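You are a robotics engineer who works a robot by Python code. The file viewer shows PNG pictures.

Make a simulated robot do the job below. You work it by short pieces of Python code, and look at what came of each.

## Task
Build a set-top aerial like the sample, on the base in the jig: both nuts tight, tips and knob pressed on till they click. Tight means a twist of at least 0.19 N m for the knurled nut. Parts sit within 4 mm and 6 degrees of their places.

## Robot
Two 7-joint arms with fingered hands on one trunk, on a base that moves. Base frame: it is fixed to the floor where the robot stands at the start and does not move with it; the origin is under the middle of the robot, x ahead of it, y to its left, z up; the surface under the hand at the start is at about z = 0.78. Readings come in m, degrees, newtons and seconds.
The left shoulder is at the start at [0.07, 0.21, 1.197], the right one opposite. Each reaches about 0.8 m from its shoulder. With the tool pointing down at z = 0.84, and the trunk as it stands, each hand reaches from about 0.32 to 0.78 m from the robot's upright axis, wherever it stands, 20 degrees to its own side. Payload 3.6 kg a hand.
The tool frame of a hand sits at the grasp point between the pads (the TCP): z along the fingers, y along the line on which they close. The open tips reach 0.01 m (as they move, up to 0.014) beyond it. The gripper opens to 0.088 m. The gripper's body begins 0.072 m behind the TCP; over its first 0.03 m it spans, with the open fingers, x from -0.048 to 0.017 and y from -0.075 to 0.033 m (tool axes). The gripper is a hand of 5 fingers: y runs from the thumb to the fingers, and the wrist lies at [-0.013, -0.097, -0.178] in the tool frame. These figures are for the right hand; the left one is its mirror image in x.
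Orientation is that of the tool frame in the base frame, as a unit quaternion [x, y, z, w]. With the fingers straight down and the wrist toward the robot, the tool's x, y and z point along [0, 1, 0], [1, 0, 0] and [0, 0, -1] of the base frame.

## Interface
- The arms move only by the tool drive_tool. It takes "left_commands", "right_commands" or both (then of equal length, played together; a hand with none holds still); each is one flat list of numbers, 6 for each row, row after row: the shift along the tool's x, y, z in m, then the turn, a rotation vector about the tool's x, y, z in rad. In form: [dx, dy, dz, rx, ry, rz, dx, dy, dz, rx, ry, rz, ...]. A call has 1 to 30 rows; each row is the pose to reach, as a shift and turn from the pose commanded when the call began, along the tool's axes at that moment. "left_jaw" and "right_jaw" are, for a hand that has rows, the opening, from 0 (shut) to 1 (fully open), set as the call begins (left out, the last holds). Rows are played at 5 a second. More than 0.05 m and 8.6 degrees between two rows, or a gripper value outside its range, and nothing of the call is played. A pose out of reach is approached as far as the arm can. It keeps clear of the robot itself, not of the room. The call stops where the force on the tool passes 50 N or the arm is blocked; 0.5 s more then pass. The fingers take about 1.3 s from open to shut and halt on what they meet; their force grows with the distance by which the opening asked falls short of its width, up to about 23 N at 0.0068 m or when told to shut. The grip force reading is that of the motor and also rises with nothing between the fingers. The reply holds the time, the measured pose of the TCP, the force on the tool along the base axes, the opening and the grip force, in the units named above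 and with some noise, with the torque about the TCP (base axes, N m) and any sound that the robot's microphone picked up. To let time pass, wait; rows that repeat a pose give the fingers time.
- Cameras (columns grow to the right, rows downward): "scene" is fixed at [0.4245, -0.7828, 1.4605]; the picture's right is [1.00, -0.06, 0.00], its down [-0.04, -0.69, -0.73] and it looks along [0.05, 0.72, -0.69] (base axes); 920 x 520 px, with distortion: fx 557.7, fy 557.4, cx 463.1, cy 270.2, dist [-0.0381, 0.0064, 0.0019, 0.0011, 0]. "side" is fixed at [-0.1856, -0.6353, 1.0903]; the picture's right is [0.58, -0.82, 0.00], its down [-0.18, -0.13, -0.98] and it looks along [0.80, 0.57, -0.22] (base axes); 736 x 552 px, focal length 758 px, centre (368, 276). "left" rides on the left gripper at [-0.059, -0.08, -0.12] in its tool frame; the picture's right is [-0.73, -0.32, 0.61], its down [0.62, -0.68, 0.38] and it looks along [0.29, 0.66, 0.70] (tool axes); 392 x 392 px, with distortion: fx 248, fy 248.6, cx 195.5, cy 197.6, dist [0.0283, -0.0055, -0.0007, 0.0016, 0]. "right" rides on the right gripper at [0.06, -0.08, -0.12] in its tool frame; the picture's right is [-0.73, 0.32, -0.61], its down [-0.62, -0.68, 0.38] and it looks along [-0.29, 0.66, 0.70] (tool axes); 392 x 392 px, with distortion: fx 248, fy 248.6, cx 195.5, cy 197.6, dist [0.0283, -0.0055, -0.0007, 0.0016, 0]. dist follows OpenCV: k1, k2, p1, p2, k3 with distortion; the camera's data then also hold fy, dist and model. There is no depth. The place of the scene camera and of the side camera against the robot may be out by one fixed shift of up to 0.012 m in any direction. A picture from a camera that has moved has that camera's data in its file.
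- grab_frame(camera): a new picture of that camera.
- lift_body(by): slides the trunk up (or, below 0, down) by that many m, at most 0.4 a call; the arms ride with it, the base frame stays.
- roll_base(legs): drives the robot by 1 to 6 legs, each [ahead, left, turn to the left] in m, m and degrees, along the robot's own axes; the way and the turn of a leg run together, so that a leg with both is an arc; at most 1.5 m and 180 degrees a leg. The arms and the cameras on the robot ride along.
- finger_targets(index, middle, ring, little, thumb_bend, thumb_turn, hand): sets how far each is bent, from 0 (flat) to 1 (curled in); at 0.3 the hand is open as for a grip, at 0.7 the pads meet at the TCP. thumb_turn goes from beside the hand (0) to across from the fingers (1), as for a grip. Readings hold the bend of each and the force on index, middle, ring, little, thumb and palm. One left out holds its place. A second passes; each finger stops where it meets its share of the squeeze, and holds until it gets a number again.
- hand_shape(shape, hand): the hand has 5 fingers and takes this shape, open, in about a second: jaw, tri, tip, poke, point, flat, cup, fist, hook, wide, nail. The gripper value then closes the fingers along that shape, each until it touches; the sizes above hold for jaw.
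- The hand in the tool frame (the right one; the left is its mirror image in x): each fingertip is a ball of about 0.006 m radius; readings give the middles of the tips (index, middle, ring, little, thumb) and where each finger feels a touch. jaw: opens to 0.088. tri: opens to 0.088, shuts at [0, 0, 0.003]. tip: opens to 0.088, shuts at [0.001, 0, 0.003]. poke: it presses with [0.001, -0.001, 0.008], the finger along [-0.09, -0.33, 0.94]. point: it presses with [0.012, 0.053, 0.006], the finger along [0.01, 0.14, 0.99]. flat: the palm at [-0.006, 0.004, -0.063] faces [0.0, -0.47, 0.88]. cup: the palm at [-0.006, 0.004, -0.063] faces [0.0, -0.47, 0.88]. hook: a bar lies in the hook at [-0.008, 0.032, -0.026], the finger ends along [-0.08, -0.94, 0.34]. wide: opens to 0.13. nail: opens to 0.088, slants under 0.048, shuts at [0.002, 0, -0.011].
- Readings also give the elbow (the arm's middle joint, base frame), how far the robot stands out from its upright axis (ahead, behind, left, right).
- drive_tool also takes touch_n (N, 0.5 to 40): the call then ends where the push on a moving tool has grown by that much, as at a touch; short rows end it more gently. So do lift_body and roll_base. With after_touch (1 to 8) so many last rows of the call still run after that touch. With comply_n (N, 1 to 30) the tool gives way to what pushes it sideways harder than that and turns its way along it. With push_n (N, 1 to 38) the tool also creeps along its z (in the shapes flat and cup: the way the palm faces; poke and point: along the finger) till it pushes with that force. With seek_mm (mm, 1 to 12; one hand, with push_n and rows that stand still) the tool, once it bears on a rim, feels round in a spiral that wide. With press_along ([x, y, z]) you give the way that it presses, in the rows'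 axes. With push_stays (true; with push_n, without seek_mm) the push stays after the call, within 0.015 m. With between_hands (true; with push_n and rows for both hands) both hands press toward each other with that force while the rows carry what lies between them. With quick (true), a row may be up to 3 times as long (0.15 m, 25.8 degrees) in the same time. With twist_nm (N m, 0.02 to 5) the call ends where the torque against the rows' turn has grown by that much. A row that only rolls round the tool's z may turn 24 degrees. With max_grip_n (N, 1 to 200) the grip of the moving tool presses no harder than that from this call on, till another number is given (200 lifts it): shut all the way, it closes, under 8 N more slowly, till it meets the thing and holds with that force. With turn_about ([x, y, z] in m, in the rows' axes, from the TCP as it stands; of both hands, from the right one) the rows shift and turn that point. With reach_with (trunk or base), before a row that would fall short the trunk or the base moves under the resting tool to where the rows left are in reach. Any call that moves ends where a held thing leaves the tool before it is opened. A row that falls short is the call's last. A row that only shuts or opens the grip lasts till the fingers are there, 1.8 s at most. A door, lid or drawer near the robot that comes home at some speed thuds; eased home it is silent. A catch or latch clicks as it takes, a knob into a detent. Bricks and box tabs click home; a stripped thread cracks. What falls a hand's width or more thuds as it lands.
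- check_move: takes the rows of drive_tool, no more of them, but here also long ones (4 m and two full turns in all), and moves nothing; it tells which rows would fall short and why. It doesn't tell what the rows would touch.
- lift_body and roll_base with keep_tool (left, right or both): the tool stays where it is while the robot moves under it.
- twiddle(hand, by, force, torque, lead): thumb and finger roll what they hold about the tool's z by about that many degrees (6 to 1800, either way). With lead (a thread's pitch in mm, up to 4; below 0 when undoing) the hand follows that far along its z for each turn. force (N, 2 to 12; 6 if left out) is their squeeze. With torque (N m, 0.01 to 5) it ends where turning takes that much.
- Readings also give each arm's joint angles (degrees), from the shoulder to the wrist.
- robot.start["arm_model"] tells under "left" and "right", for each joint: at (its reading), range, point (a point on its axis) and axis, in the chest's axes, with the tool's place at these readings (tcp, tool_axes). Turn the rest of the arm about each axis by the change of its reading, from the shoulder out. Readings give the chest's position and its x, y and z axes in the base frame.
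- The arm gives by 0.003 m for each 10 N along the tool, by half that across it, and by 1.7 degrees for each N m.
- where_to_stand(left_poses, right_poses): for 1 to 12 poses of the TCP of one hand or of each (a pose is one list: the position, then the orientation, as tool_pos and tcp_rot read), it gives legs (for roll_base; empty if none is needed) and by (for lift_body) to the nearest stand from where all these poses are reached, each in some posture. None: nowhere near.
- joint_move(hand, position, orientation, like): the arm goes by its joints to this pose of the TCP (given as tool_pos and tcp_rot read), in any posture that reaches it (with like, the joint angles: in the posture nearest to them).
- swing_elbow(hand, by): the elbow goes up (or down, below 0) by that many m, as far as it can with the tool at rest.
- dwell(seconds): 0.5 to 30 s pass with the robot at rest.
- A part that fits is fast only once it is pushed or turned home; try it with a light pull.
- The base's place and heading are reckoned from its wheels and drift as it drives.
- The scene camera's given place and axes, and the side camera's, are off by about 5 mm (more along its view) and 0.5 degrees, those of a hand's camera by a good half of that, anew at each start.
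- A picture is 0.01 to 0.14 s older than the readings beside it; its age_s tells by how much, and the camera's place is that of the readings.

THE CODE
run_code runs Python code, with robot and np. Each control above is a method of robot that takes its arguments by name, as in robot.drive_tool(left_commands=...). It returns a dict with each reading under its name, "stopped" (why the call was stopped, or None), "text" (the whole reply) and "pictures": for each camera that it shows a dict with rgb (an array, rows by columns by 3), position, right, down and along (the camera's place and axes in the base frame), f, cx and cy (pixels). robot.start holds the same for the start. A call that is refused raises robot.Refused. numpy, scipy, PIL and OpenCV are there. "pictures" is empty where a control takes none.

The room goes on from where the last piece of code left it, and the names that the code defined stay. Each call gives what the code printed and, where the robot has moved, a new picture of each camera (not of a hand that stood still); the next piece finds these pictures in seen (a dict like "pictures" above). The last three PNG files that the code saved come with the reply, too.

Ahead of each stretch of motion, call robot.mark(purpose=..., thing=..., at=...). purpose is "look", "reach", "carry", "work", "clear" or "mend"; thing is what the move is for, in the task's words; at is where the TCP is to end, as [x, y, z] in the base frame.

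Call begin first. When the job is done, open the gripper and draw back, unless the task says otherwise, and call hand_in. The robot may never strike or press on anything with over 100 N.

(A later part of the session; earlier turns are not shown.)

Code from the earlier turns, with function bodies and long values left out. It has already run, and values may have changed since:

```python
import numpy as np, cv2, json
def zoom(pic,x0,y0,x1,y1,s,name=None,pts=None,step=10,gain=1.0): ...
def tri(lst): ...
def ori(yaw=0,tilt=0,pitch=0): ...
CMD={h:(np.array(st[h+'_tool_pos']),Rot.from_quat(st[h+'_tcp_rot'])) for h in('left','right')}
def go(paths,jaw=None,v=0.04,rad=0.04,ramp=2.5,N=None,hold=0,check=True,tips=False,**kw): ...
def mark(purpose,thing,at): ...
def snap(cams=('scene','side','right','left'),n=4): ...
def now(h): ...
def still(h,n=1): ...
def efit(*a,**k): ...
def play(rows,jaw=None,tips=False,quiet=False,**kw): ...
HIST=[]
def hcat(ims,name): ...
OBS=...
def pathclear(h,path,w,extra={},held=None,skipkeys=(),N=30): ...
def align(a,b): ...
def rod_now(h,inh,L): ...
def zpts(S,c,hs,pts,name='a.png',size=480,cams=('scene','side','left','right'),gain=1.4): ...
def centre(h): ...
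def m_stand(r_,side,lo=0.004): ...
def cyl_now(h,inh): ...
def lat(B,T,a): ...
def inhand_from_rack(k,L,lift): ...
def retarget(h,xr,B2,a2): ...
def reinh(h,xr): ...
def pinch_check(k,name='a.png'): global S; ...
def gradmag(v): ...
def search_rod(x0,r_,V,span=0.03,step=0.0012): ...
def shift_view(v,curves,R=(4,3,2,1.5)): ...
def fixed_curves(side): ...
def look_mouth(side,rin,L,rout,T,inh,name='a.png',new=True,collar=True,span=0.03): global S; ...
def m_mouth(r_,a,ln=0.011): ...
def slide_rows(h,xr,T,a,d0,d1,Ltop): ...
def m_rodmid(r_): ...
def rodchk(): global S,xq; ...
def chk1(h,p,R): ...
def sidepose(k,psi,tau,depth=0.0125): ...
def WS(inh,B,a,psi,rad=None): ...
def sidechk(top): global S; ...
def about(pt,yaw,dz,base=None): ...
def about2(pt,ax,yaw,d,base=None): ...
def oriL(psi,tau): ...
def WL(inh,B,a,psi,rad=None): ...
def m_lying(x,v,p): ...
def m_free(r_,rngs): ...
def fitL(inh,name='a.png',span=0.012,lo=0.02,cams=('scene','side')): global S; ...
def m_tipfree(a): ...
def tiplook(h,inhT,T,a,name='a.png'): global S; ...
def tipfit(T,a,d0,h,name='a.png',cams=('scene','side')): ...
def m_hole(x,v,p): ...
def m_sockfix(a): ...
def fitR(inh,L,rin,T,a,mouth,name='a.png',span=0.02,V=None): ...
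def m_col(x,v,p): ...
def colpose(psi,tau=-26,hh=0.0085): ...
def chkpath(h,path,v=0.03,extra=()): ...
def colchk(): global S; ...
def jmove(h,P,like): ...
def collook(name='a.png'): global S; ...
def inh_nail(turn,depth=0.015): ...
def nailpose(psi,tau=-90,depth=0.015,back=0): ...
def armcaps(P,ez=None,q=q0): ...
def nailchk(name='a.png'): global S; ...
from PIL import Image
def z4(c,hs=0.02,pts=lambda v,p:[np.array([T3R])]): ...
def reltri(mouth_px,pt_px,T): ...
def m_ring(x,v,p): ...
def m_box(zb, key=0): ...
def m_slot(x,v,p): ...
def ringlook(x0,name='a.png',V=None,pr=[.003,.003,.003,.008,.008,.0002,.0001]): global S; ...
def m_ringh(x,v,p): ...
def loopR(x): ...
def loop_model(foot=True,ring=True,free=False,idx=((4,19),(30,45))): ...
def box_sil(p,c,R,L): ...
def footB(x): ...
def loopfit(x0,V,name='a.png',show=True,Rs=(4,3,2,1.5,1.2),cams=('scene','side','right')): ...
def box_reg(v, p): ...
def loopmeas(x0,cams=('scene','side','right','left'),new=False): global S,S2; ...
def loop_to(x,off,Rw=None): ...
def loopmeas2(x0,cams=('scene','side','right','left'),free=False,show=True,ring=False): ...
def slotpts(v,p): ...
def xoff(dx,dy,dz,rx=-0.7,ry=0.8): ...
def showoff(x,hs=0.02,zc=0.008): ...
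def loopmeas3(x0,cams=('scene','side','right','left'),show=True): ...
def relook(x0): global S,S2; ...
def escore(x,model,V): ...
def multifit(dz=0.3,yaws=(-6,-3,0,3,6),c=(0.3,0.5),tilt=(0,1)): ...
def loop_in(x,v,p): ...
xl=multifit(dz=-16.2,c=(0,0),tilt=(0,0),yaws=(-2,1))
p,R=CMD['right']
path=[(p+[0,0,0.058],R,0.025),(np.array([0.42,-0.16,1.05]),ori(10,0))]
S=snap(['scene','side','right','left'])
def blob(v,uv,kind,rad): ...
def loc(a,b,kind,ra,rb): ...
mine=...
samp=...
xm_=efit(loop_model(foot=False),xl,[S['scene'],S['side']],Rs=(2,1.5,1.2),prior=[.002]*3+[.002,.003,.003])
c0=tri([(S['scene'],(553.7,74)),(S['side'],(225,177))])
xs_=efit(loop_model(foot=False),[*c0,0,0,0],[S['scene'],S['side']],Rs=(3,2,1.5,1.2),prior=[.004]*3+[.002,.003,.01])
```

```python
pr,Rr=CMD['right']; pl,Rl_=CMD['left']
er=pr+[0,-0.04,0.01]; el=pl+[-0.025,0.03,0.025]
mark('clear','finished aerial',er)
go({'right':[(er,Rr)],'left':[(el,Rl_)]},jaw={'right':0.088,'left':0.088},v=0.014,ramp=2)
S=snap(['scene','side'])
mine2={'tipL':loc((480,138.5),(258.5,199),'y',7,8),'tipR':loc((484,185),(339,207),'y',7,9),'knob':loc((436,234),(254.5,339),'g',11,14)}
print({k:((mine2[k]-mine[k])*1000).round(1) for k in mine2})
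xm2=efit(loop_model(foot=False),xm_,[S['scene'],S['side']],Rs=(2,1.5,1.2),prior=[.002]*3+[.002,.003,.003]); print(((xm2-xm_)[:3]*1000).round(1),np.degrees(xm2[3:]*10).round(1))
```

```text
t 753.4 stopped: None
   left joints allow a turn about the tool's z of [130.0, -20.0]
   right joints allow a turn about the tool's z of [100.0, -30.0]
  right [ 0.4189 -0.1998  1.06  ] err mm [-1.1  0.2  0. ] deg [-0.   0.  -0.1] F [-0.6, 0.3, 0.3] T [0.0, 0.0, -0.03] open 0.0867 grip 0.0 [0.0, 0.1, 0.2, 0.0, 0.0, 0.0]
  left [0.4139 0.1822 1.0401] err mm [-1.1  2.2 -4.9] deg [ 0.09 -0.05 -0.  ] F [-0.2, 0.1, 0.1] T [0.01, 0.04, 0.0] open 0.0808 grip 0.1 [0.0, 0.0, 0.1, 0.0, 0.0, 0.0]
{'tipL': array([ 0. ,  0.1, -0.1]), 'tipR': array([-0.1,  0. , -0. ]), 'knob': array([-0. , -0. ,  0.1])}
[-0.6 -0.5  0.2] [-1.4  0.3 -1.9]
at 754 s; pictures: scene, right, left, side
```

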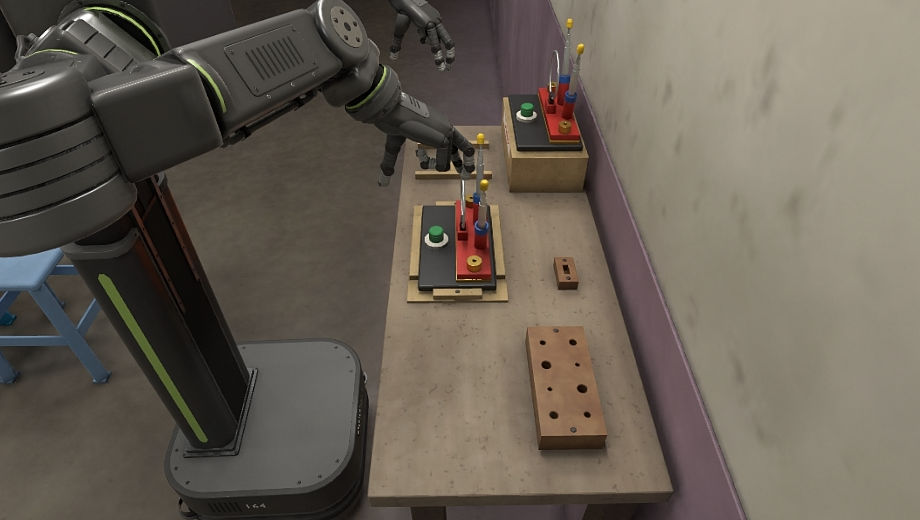

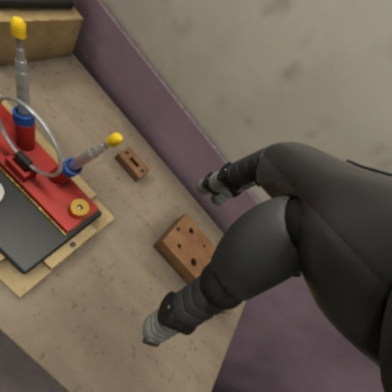

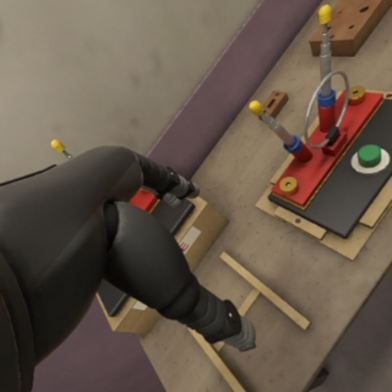

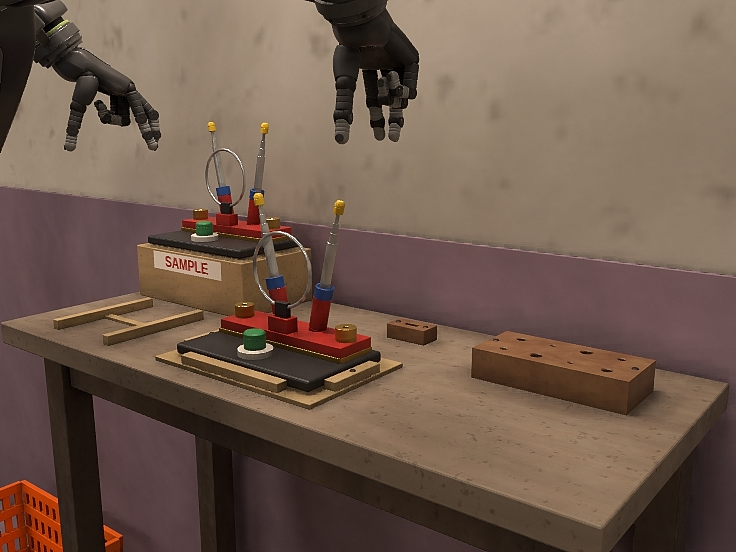

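Request:
hand_in()

```text
Handed in.
```

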